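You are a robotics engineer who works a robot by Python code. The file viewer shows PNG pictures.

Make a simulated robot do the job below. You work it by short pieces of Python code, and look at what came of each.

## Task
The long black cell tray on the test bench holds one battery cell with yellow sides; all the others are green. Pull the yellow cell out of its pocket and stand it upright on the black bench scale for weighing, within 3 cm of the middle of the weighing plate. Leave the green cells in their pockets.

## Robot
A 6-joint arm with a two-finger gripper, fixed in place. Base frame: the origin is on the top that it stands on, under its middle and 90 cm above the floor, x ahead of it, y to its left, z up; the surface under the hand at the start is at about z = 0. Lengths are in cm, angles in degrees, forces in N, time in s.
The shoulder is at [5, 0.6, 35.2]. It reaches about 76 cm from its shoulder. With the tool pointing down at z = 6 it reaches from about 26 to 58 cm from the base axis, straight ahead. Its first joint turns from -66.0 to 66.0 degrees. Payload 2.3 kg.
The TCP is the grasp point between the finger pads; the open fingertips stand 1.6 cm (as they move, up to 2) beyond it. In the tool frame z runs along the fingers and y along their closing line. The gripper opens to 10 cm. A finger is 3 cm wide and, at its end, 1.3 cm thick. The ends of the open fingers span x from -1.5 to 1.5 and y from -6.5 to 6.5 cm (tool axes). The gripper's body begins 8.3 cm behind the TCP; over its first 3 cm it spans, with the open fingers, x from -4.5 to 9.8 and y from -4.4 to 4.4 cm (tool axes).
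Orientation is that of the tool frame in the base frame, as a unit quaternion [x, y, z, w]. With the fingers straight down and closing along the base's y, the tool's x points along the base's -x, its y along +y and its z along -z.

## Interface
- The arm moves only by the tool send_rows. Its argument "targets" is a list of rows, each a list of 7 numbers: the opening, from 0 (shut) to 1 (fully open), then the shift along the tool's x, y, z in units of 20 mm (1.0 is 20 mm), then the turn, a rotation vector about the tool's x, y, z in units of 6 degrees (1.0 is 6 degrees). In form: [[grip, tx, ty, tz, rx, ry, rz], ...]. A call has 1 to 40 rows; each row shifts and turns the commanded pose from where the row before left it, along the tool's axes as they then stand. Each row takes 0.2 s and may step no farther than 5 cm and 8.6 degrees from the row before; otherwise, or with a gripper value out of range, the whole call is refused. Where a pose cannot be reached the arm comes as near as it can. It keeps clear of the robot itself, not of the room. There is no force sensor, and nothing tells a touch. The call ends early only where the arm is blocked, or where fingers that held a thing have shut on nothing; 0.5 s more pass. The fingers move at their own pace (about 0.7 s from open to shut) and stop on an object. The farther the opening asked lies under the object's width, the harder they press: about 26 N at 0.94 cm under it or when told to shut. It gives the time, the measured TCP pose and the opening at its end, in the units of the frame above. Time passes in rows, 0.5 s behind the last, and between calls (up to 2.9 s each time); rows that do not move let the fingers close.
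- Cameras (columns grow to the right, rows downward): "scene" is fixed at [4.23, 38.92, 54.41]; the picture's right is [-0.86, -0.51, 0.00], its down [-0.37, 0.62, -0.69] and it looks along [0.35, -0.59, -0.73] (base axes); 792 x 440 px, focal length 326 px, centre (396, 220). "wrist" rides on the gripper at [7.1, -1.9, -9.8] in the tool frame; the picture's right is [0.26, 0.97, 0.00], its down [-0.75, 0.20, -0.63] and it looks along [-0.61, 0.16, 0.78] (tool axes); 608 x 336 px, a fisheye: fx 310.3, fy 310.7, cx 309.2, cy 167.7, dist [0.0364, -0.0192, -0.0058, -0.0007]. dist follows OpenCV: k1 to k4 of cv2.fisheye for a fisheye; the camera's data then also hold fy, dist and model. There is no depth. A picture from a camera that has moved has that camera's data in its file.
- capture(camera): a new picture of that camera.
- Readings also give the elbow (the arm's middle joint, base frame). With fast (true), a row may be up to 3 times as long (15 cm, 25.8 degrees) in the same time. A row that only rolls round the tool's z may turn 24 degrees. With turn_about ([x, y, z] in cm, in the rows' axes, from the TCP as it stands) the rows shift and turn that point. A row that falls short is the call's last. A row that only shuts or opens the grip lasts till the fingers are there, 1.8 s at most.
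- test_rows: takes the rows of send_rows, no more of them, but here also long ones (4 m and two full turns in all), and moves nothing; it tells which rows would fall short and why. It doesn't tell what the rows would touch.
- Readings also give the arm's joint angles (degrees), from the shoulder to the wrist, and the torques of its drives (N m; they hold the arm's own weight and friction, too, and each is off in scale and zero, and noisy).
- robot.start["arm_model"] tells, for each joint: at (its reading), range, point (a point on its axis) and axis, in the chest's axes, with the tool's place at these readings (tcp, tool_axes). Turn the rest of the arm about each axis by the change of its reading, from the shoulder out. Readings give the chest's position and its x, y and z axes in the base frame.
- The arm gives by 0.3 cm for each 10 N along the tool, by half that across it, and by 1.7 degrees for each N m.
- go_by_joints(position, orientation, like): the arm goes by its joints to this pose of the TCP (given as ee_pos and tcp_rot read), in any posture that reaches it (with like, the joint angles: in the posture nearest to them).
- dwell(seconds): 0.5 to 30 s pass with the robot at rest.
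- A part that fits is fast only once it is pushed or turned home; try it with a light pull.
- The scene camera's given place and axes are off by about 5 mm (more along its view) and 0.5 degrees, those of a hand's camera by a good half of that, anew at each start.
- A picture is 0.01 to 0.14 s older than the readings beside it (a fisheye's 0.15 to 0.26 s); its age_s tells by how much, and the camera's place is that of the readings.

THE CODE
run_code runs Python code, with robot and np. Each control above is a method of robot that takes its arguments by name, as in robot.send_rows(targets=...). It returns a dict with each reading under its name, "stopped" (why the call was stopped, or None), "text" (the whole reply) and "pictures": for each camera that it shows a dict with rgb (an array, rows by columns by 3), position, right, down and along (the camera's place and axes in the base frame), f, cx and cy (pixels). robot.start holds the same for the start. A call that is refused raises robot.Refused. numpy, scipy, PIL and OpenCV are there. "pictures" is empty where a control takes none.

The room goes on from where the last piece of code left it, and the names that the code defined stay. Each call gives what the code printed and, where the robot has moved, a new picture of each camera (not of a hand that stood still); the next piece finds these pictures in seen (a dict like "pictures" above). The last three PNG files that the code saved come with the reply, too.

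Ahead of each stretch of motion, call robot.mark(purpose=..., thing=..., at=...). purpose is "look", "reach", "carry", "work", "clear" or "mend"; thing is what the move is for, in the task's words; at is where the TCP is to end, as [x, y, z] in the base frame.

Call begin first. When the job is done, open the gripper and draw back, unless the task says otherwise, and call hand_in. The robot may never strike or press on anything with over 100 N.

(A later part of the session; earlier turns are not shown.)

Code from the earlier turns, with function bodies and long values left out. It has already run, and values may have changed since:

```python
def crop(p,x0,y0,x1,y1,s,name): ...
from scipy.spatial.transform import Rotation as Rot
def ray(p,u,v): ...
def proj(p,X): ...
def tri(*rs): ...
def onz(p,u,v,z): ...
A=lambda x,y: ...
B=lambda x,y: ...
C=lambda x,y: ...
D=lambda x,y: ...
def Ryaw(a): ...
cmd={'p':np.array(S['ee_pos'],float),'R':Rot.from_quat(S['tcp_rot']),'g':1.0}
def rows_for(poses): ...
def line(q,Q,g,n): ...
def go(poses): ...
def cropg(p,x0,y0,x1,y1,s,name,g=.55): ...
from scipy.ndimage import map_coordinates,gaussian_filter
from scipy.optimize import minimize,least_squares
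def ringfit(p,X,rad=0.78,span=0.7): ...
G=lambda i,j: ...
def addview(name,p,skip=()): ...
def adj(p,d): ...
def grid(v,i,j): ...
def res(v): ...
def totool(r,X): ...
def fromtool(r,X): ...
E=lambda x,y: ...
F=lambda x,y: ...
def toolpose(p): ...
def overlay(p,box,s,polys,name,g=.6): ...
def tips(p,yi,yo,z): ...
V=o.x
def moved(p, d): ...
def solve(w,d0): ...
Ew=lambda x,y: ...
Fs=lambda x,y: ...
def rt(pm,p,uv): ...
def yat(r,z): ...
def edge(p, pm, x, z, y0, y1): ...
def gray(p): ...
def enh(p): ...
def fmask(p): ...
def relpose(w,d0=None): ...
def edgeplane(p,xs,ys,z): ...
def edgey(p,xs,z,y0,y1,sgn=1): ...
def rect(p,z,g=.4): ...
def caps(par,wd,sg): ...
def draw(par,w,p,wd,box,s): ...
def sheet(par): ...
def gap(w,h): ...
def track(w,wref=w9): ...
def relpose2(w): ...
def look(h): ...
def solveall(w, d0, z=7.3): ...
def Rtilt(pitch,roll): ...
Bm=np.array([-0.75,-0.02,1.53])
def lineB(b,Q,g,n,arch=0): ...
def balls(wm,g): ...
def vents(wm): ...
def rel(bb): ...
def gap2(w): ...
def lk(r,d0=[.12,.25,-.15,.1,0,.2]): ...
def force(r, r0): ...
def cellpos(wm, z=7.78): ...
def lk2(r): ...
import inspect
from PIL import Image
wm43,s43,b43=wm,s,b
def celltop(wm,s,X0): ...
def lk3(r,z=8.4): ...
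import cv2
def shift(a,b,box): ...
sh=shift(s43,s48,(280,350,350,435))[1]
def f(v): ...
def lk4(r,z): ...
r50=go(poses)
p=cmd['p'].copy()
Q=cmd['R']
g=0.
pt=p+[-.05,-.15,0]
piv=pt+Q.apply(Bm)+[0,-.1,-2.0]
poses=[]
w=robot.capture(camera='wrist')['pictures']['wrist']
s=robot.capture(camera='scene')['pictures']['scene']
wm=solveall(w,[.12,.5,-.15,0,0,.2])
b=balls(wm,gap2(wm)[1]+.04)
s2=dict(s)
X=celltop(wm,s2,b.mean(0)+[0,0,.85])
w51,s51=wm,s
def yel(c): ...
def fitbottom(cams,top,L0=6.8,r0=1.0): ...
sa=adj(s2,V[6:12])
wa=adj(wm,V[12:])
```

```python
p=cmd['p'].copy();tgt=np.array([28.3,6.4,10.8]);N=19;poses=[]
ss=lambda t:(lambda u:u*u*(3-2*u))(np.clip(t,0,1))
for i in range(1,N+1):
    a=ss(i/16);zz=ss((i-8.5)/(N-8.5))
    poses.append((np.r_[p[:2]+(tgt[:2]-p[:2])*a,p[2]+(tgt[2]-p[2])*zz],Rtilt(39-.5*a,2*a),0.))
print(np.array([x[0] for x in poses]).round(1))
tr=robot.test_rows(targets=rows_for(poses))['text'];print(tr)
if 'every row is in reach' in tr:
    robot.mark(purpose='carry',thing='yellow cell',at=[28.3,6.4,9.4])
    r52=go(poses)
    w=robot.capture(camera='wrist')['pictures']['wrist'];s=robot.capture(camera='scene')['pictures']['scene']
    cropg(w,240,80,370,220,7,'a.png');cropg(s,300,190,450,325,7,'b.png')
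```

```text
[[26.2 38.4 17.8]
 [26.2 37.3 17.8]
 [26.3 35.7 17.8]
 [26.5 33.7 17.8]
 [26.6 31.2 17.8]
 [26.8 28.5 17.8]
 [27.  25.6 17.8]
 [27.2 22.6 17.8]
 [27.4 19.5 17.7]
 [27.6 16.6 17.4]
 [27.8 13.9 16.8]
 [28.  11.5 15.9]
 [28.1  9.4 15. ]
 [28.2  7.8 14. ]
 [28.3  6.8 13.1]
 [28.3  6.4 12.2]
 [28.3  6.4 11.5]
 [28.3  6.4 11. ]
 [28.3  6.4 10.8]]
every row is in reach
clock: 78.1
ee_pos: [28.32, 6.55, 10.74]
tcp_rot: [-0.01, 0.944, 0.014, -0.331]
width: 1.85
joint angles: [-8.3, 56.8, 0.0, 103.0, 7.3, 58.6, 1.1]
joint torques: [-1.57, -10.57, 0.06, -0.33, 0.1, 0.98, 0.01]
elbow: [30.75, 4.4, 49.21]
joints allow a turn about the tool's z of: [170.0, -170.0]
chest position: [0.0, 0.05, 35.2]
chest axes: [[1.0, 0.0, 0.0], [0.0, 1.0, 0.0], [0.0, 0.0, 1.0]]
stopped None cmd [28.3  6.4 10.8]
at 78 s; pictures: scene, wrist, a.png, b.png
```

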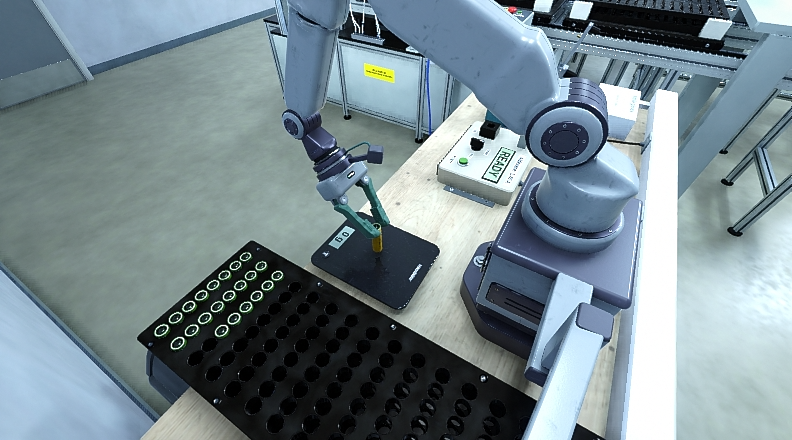

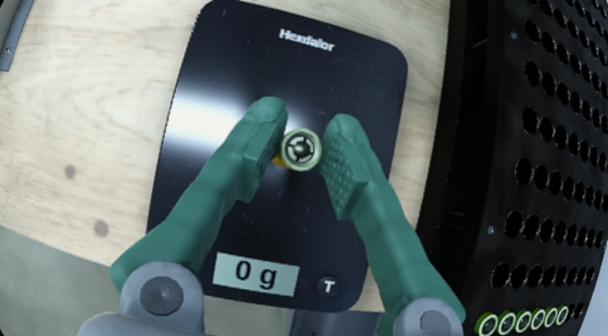

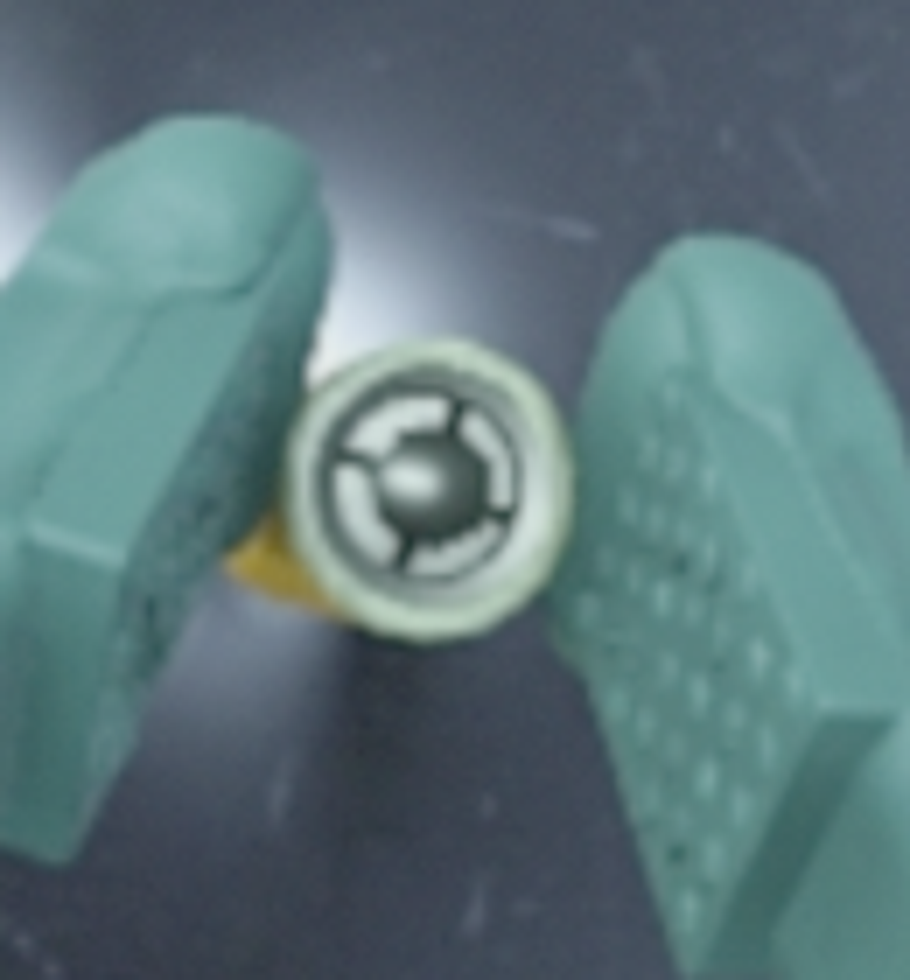

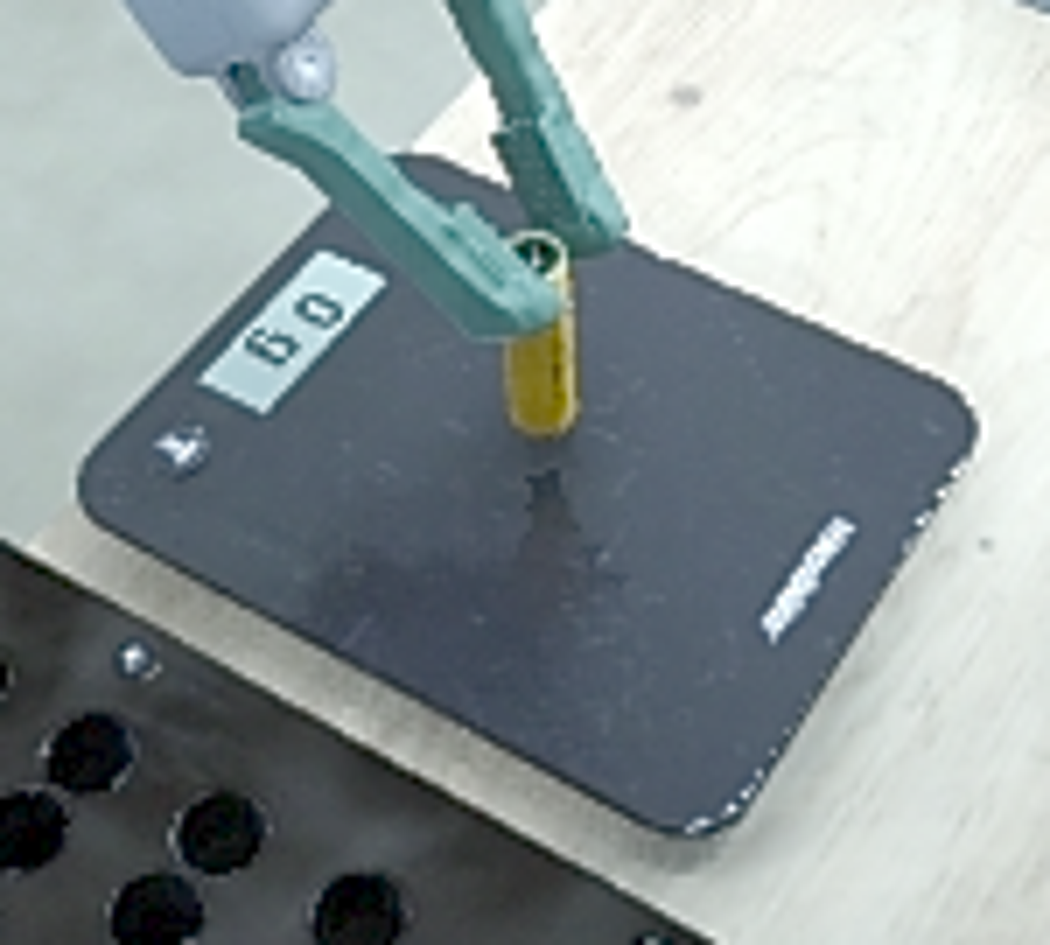

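```python
w52,s52=w,s
def quad(c,box,k=8):
    x0,y0,x1,y1=box;a=cv2.resize(c['rgb'][y0:y1,x0:x1,1],None,fx=k,fy=k,interpolation=cv2.INTER_CUBIC)
    th=(np.percentile(a,90)+np.percentile(a,20))/2;cs=cv2.findContours((a>th).astype('uint8'),cv2.RETR_EXTERNAL,cv2.CHAIN_APPROX_NONE)[0]
    cc=[x for x in cs if cv2.pointPolygonTest(cv2.convexHull(x),(a.shape[1]/2,a.shape[0]/2),False)>0][0];h=cv2.convexHull(cc)
    q=cv2.approxPolyDP(h,.04*cv2.arcLength(h,True),True)[:,0];return (q+.5)/k-.5+[x0,y0]
def cen(c,box):
    x0,y0,x1,y1=box;a=c['rgb'][y0:y1,x0:x1].astype(float).mean(2);a=(a-np.median(a)-15).clip(0);yy,xx=np.mgrid[y0:y1,x0:x1];return np.array([(a*xx).sum(),(a*yy).sum()])/a.sum()
qw=quad(w,(208,248,304,299));qs=quad(s,(327,224,357,251));print(qw,qs)
for name,wa,sa in(('adj',adj(w,V[12:]),adj(s,V[6:12])),('raw',w,s)):
    print(name)
    for u in qw:
        P=onz(wa,*u,1.8);v=min(qs,key=lambda v:np.linalg.norm(onz(sa,*v,1.8)-P));print(tri(ray(wa,*u),ray(sa,*v)))
    print('logo',tri(ray(wa,*cen(w,(274,24,340,56))),ray(sa,*cen(s,(405,261,424,284)))))
    print('T',tri(ray(wa,*cen(w,(320,278,338,296))),ray(sa,*cen(s,(321,249,331,258)))))
t,Rt=toolpose(w);t1,R1=toolpose(w51)
topT=R1.T@(np.array([26.035,39.345,16.684])-t1);botT=R1.T@(np.array([25.98,39.11,10.14])-t1)
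print('tcp',t.round(2),'top',(t+Rt@topT).round(2),'bottom',(t+Rt@botT).round(2))
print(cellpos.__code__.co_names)
wa=adj(w,V[12:]);print('ring',ringfit(wa,t+Rt@topT,rad=.8,span=.2)[1].round(3))
sa=adj(s,V[6:12]);print(fitbottom([(sa,np.arange(50,200,8)),(wa,np.arange(-50,-5,5))],t+Rt@topT,L0=6.55,r0=.93))
# plate outline
for nm,pts in(('-x',[(240,4),(300,16),(370,37)]),('+y',[(406,95),(399,135),(389,180)]),('-y',[(186,50),(166,120),(151,190)]),('+x',[(230,299),(290,308),(330,311)])):print(nm,[onz(wa,*u,1.8) for u in pts])
```

```text
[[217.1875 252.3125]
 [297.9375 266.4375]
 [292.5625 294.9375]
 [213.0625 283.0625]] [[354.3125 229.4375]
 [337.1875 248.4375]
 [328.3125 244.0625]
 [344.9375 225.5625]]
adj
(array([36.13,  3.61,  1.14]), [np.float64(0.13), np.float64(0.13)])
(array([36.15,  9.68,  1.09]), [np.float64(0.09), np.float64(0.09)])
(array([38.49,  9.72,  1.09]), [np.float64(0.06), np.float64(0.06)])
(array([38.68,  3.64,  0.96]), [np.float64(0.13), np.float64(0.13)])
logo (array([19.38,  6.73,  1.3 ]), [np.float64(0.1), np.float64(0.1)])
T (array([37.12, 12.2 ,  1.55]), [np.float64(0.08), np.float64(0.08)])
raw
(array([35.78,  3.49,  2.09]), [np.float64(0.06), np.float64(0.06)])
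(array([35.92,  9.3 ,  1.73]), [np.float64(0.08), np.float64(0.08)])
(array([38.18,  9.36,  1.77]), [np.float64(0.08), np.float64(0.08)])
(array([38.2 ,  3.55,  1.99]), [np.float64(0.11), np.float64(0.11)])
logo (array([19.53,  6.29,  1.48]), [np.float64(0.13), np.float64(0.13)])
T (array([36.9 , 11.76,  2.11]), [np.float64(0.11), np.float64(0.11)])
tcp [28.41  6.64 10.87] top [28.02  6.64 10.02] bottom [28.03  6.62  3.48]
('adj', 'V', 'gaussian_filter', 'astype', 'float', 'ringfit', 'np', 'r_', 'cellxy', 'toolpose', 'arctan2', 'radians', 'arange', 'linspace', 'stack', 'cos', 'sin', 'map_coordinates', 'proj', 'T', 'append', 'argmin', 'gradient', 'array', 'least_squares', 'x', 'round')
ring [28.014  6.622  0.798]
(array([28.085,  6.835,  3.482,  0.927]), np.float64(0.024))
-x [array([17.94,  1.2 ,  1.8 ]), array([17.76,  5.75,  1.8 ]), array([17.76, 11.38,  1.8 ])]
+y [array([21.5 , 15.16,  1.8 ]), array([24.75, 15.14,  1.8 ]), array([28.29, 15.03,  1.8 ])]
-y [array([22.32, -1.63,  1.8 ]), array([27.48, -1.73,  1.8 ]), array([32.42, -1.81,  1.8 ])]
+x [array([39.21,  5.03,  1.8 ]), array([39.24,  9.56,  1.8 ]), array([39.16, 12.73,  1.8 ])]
at 78 s; pictures: none, as the robot has not moved
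```

```python
wa=adj(w,V[12:]);B=t+Rt@botT-[0,0,.04];T_=t+Rt@topT-[0,0,.04]
Y=yel(s)
for name,sa in(('adj',adj(s,V[6:12])),('raw',dict(s))):
    sa=dict(sa)
    for it in range(4):
        c0=proj(sa,B)[0];A=[];e=[]
        pts=[(B+.93*np.array([np.cos(a),np.sin(a),0]),c0) for a in np.radians(np.arange(40,215,6))]
        for P,c in pts:
            u=proj(sa,P)[0];n=(u-c)/np.linalg.norm(u-c);k=np.linspace(-2.5,2.5,101);y=map_coordinates(Y,(u+np.outer(k,n)).T[::-1],order=3)
            A.append([*n,1]);e.append(k[np.argmin(np.gradient(y))])
        A.append([0,0,3]);e.append(0)
        d=np.linalg.lstsq(np.array(A),np.array(e),rcond=None)[0];sa['cx']+=d[0];sa['cy']+=d[1]
    print(name,sa['cx'],sa['cy'],d.round(2),'top px',((proj(sa,T_)[0]+.5-[300,190])*7).round())
    for u in qw:
        P=onz(wa,*u,1.8);v=min(qs,key=lambda v:np.linalg.norm(onz(sa,*v,1.8)-P));print(tri(ray(wa,*u),ray(sa,*v)))
    print('logo',tri(ray(wa,*cen(w,(274,24,340,56))),ray(sa,*cen(s,(405,261,424,284)))))
```

```text
adj 395.0857800169848 220.4315822898127 [ 0.   -0.    0.02] top px [534. 253.]
(array([35.97,  3.59,  1.39]), [np.float64(0.05), np.float64(0.05)])
(array([36.02,  9.61,  1.28]), [np.float64(0.02), np.float64(0.02)])
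(array([38.34,  9.65,  1.3 ]), [np.float64(0.0), np.float64(0.0)])
(array([38.48,  3.63,  1.25]), [np.float64(0.06), np.float64(0.06)])
logo (array([19.32,  6.66,  1.35]), [np.float64(0.0), np.float64(0.0)])
raw 396.6844624159326 217.627742669813 [0.01 0.   0.01] top px [533. 254.]
(array([36.  ,  3.58,  1.29]), [np.float64(0.05), np.float64(0.05)])
(array([36.01,  9.61,  1.26]), [np.float64(0.01), np.float64(0.01)])
(array([38.34,  9.65,  1.27]), [np.float64(0.02), np.float64(0.02)])
(array([38.52,  3.62,  1.13]), [np.float64(0.06), np.float64(0.06)])
logo (array([19.33,  6.66,  1.38]), [np.float64(0.0), np.float64(0.0)])
at 78 s; pictures: none, as the robot has not moved
```

```python
p=cmd['p'].copy();Q=cmd['R']
poses=[(p+[0,0,-d],Q,0.) for d in(.4,1.05,1.6,1.92,2.08,2.17)]
robot.mark(purpose='carry',thing='yellow cell',at=[float(v) for v in poses[-1][0]])
r53=go(poses)
w=robot.capture(camera='wrist')['pictures']['wrist'];s=robot.capture(camera='scene')['pictures']['scene']
cropg(w,240,80,370,220,7,'a.png');cropg(s,300,190,450,325,7,'b.png');print(force(r53,r52))
```

```text
clock: 79.6
ee_pos: [28.55, 6.52, 8.96]
tcp_rot: [-0.01, 0.943, 0.014, -0.333]
width: 1.85
joint angles: [-8.2, 60.3, 0.0, 101.2, 7.4, 57.3, 0.8]
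joint torques: [-1.81, -6.16, 0.16, -1.0, 0.01, -1.69, 0.08]
elbow: [31.85, 4.63, 47.75]
joints allow a turn about the tool's z of: [170.0, -170.0]
chest position: [0.0, 0.05, 35.2]
chest axes: [[1.0, 0.0, 0.0001], [0.0, 1.0, 0.0], [-0.0001, 0.0, 1.0]]
stopped None cmd [28.3   6.4   8.63]
[-0.1 -0.4 19.5]
at 80 s; pictures: scene, wrist, a.png, b.png
```

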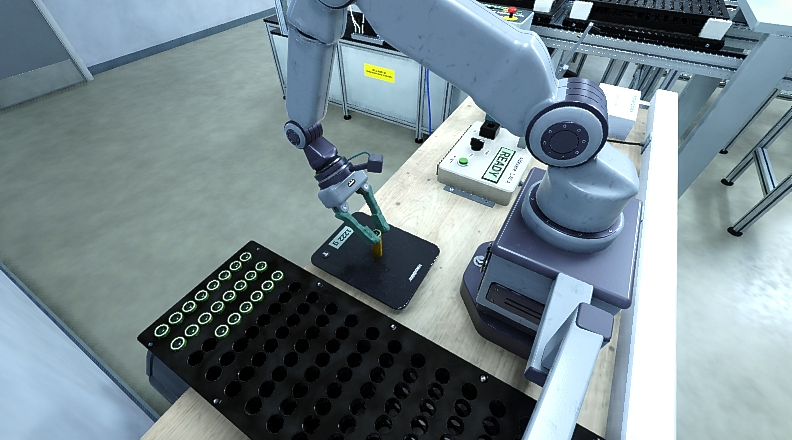

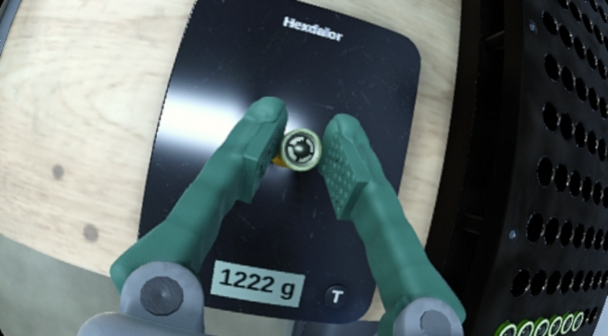

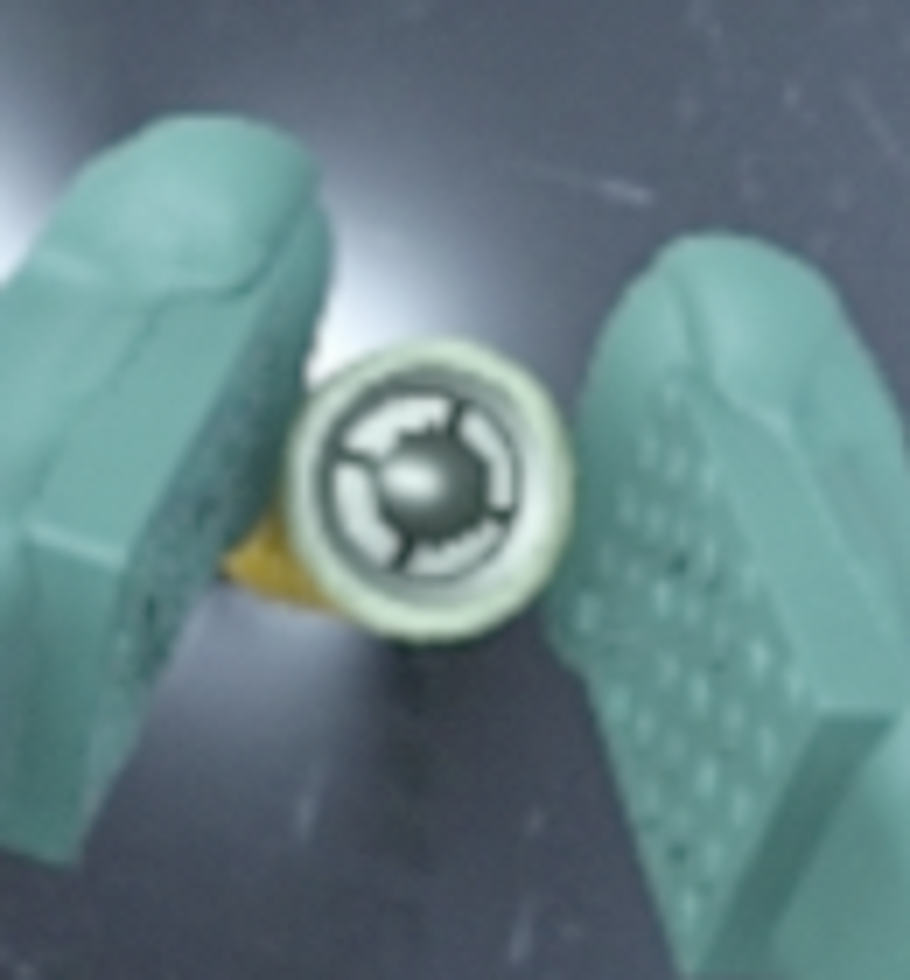

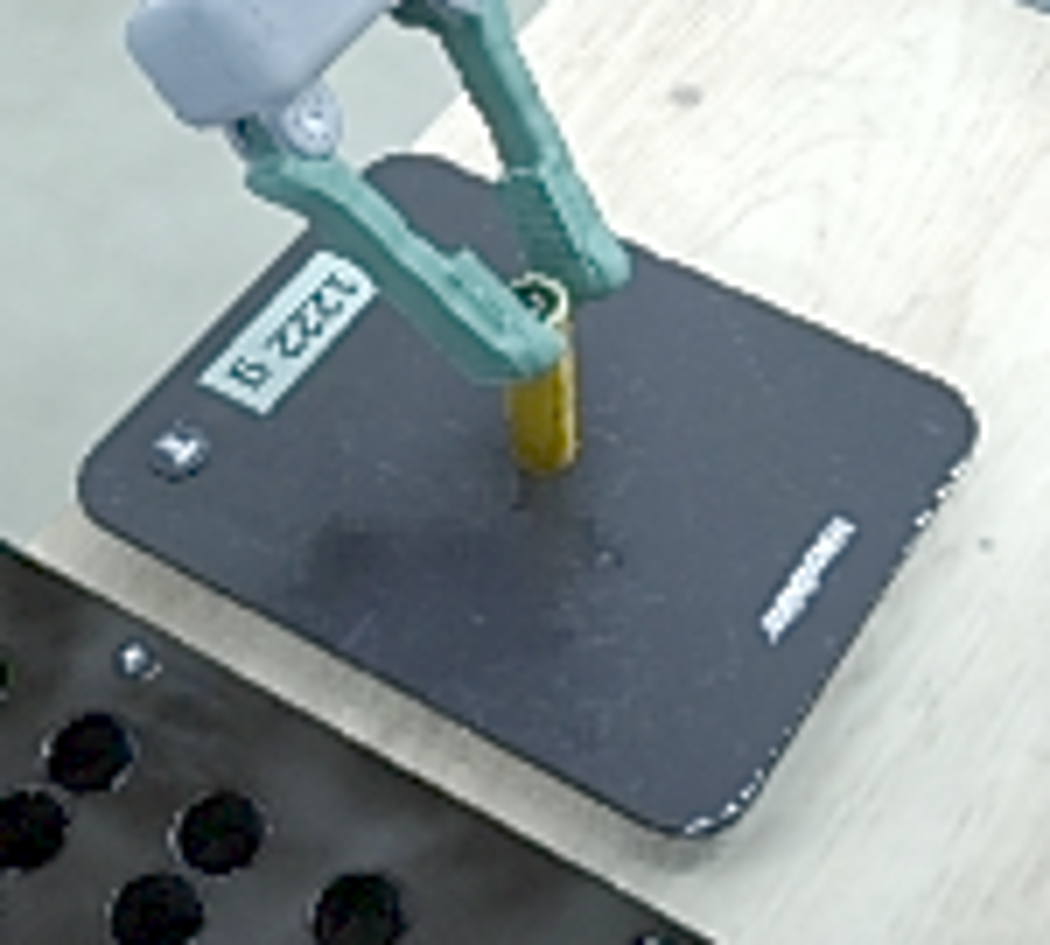

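```python
p=cmd['p'].copy();Q=cmd['R'];q=p+[.03,0,.35]
poses=[(p+[.02,0,.22],Q,0.),(q,Q,0.),(q,Q,0.),(q,Q,.23),(q,Q,.4)]
for i in range(1,9):
    a=ss(i/8);poses.append((q+np.array([5,0,12])*a,Q,.4+.6*a))
tr=robot.test_rows(targets=rows_for(poses))['text'];print(tr)
if 'every row is in reach' in tr:
    robot.mark(purpose='clear',thing='yellow cell',at=[float(v) for v in poses[-1][0]])
    r54=go(poses)
    w=robot.capture(camera='wrist')['pictures']['wrist'];s=robot.capture(camera='scene')['pictures']['scene']
    cropg(w,200,20,400,240,4,'a.png');cropg(s,300,190,450,325,7,'b.png')
```

```text
every row is in reach
clock: 82.9
ee_pos: [33.38, 6.53, 20.82]
tcp_rot: [-0.007, 0.944, 0.017, -0.331]
width: 9.98
joint angles: [-7.2, 47.2, 0.0, 89.6, 6.1, 81.4, 3.4]
joint torques: [-1.62, -10.7, 0.14, -1.11, 0.11, 1.02, 0.02]
elbow: [28.28, 3.39, 53.56]
joints allow a turn about the tool's z of: [170.0, -170.0]
chest position: [0.0, 0.05, 35.2]
chest axes: [[1.0, 0.0, 0.0], [0.0, 1.0, 0.0], [0.0, 0.0, 1.0]]
stopped None cmd [33.33  6.4  20.98]
at 83 s; pictures: scene, wrist, a.png, b.png
```

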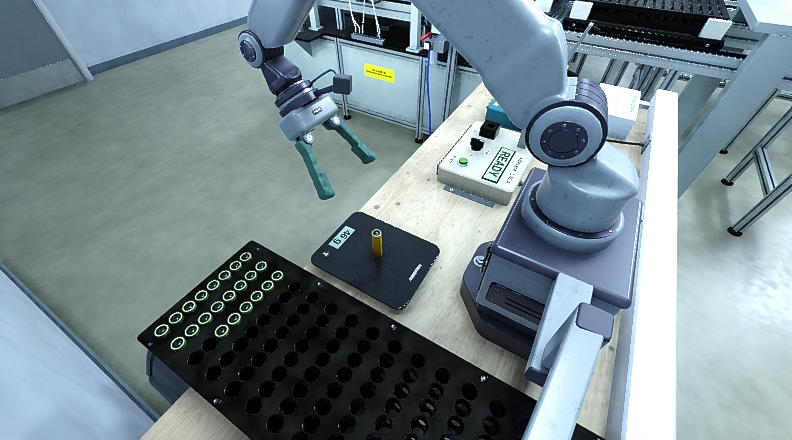

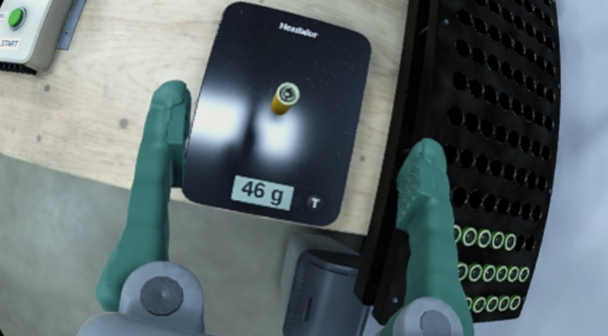

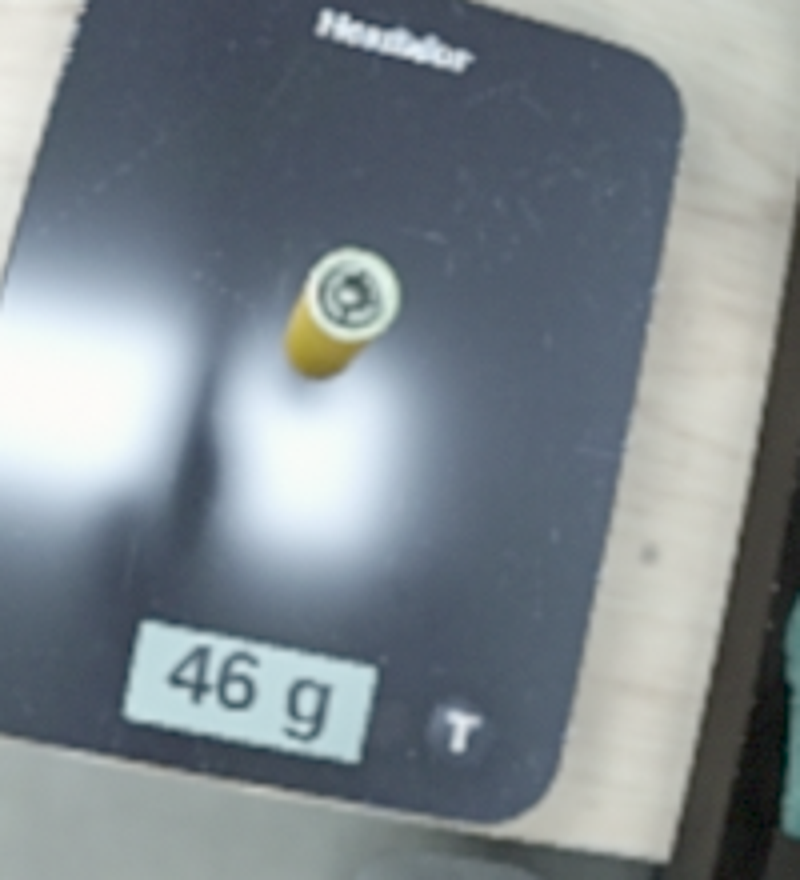

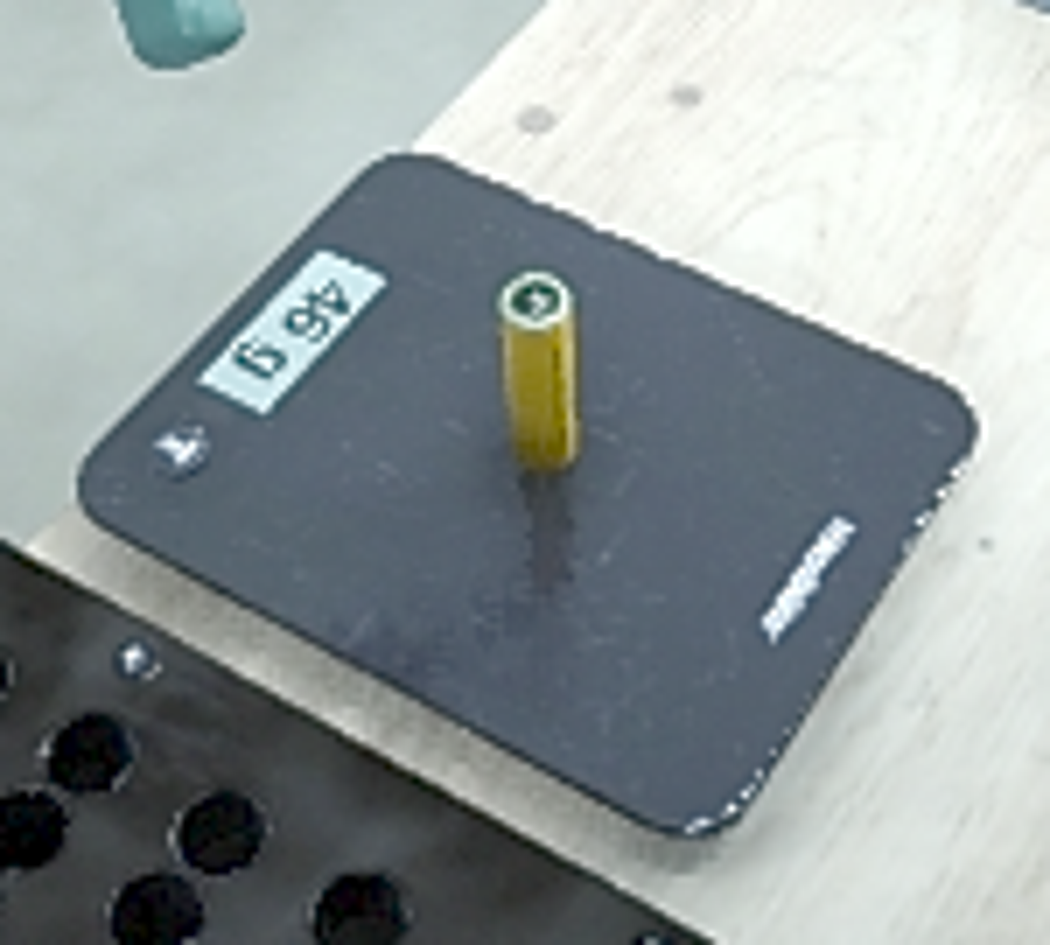

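```python
foot=onz(s,300+546/7-.5,190+449/7-.5,1.8);top=onz(s,300+535/7-.5,190+299/7-.5,8.3)
print('foot',foot,'top',top,'offset',np.hypot(*(foot[:2]-[28.4,6.5])).round(2))
s0=robot.start['pictures']['scene']
for box in((280,350,350,435),(420,380,490,435),(160,290,240,350)):print(shift(s0,s,box))
Image.fromarray(np.vstack([s0['rgb'][90:440,110:660],s['rgb'][90:440,110:660]])).resize((1100,1400),Image.BICUBIC).save('c.png')
```

```text
foot [28.13  6.23  1.8 ] top [28.19  6.19  8.3 ] offset 0.38
(array([20.1, 33.8,  7.3]), array([-0.016, -0.152,  0.   ]))
(array([ 3.5, 26. ,  7.3]), array([-0.02 , -0.092,  0.   ]))
(array([42. , 35.1,  7.3]), array([-0.001, -0.162,  0.   ]))
at 83 s; pictures: c.png
```

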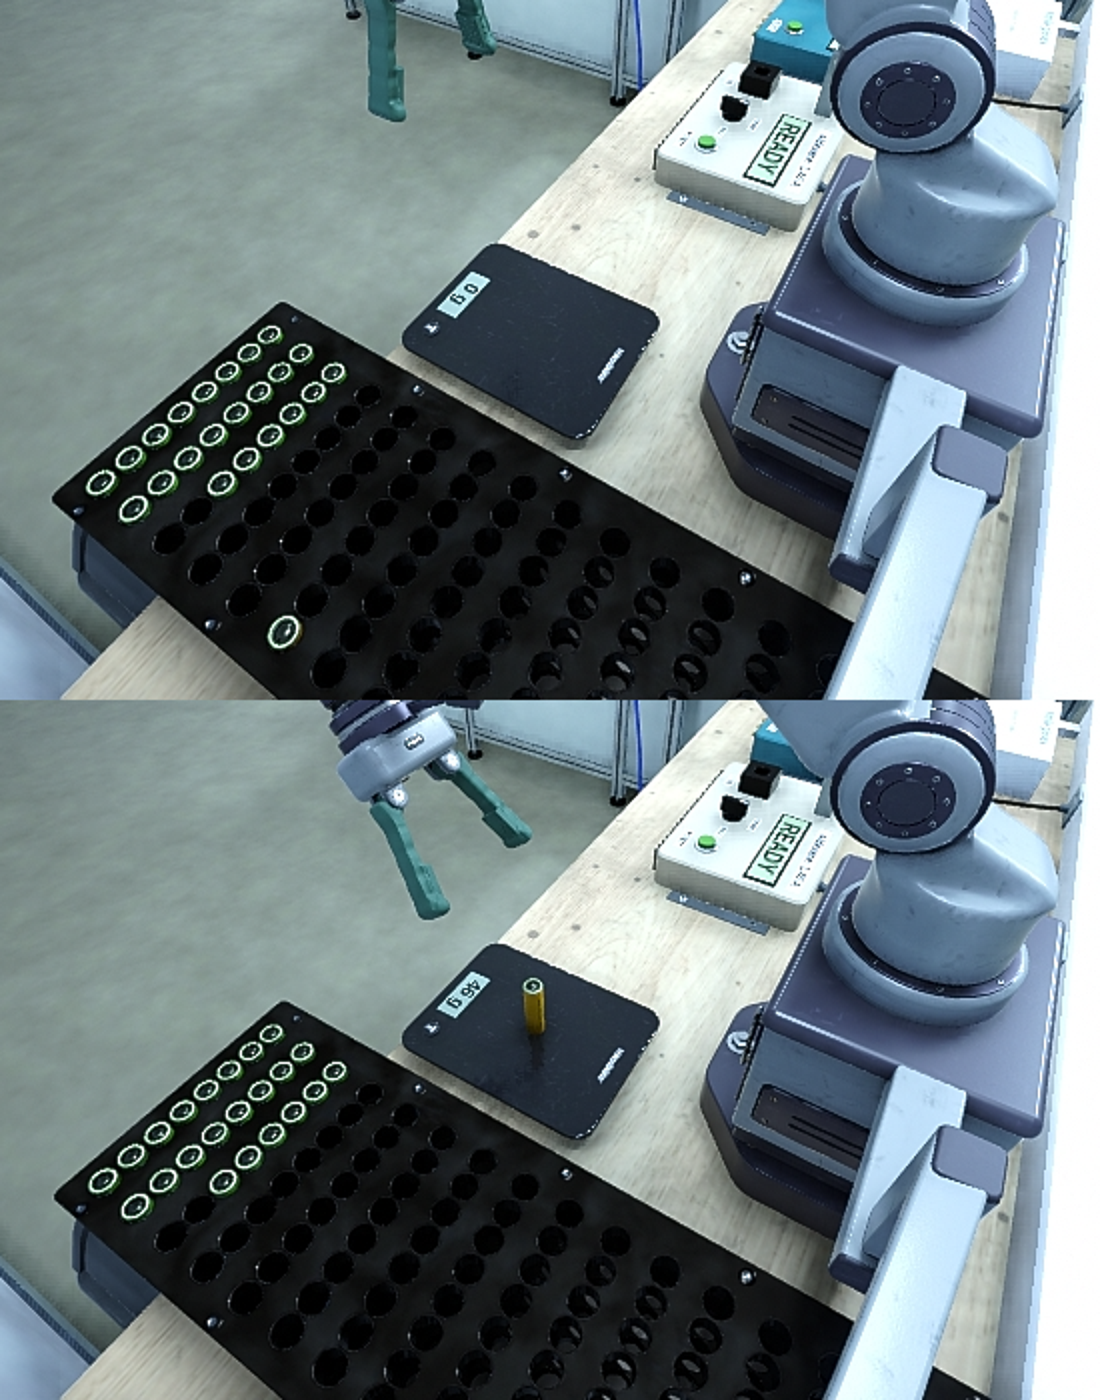

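Request:
hand_in()

```text
Handed in.
```

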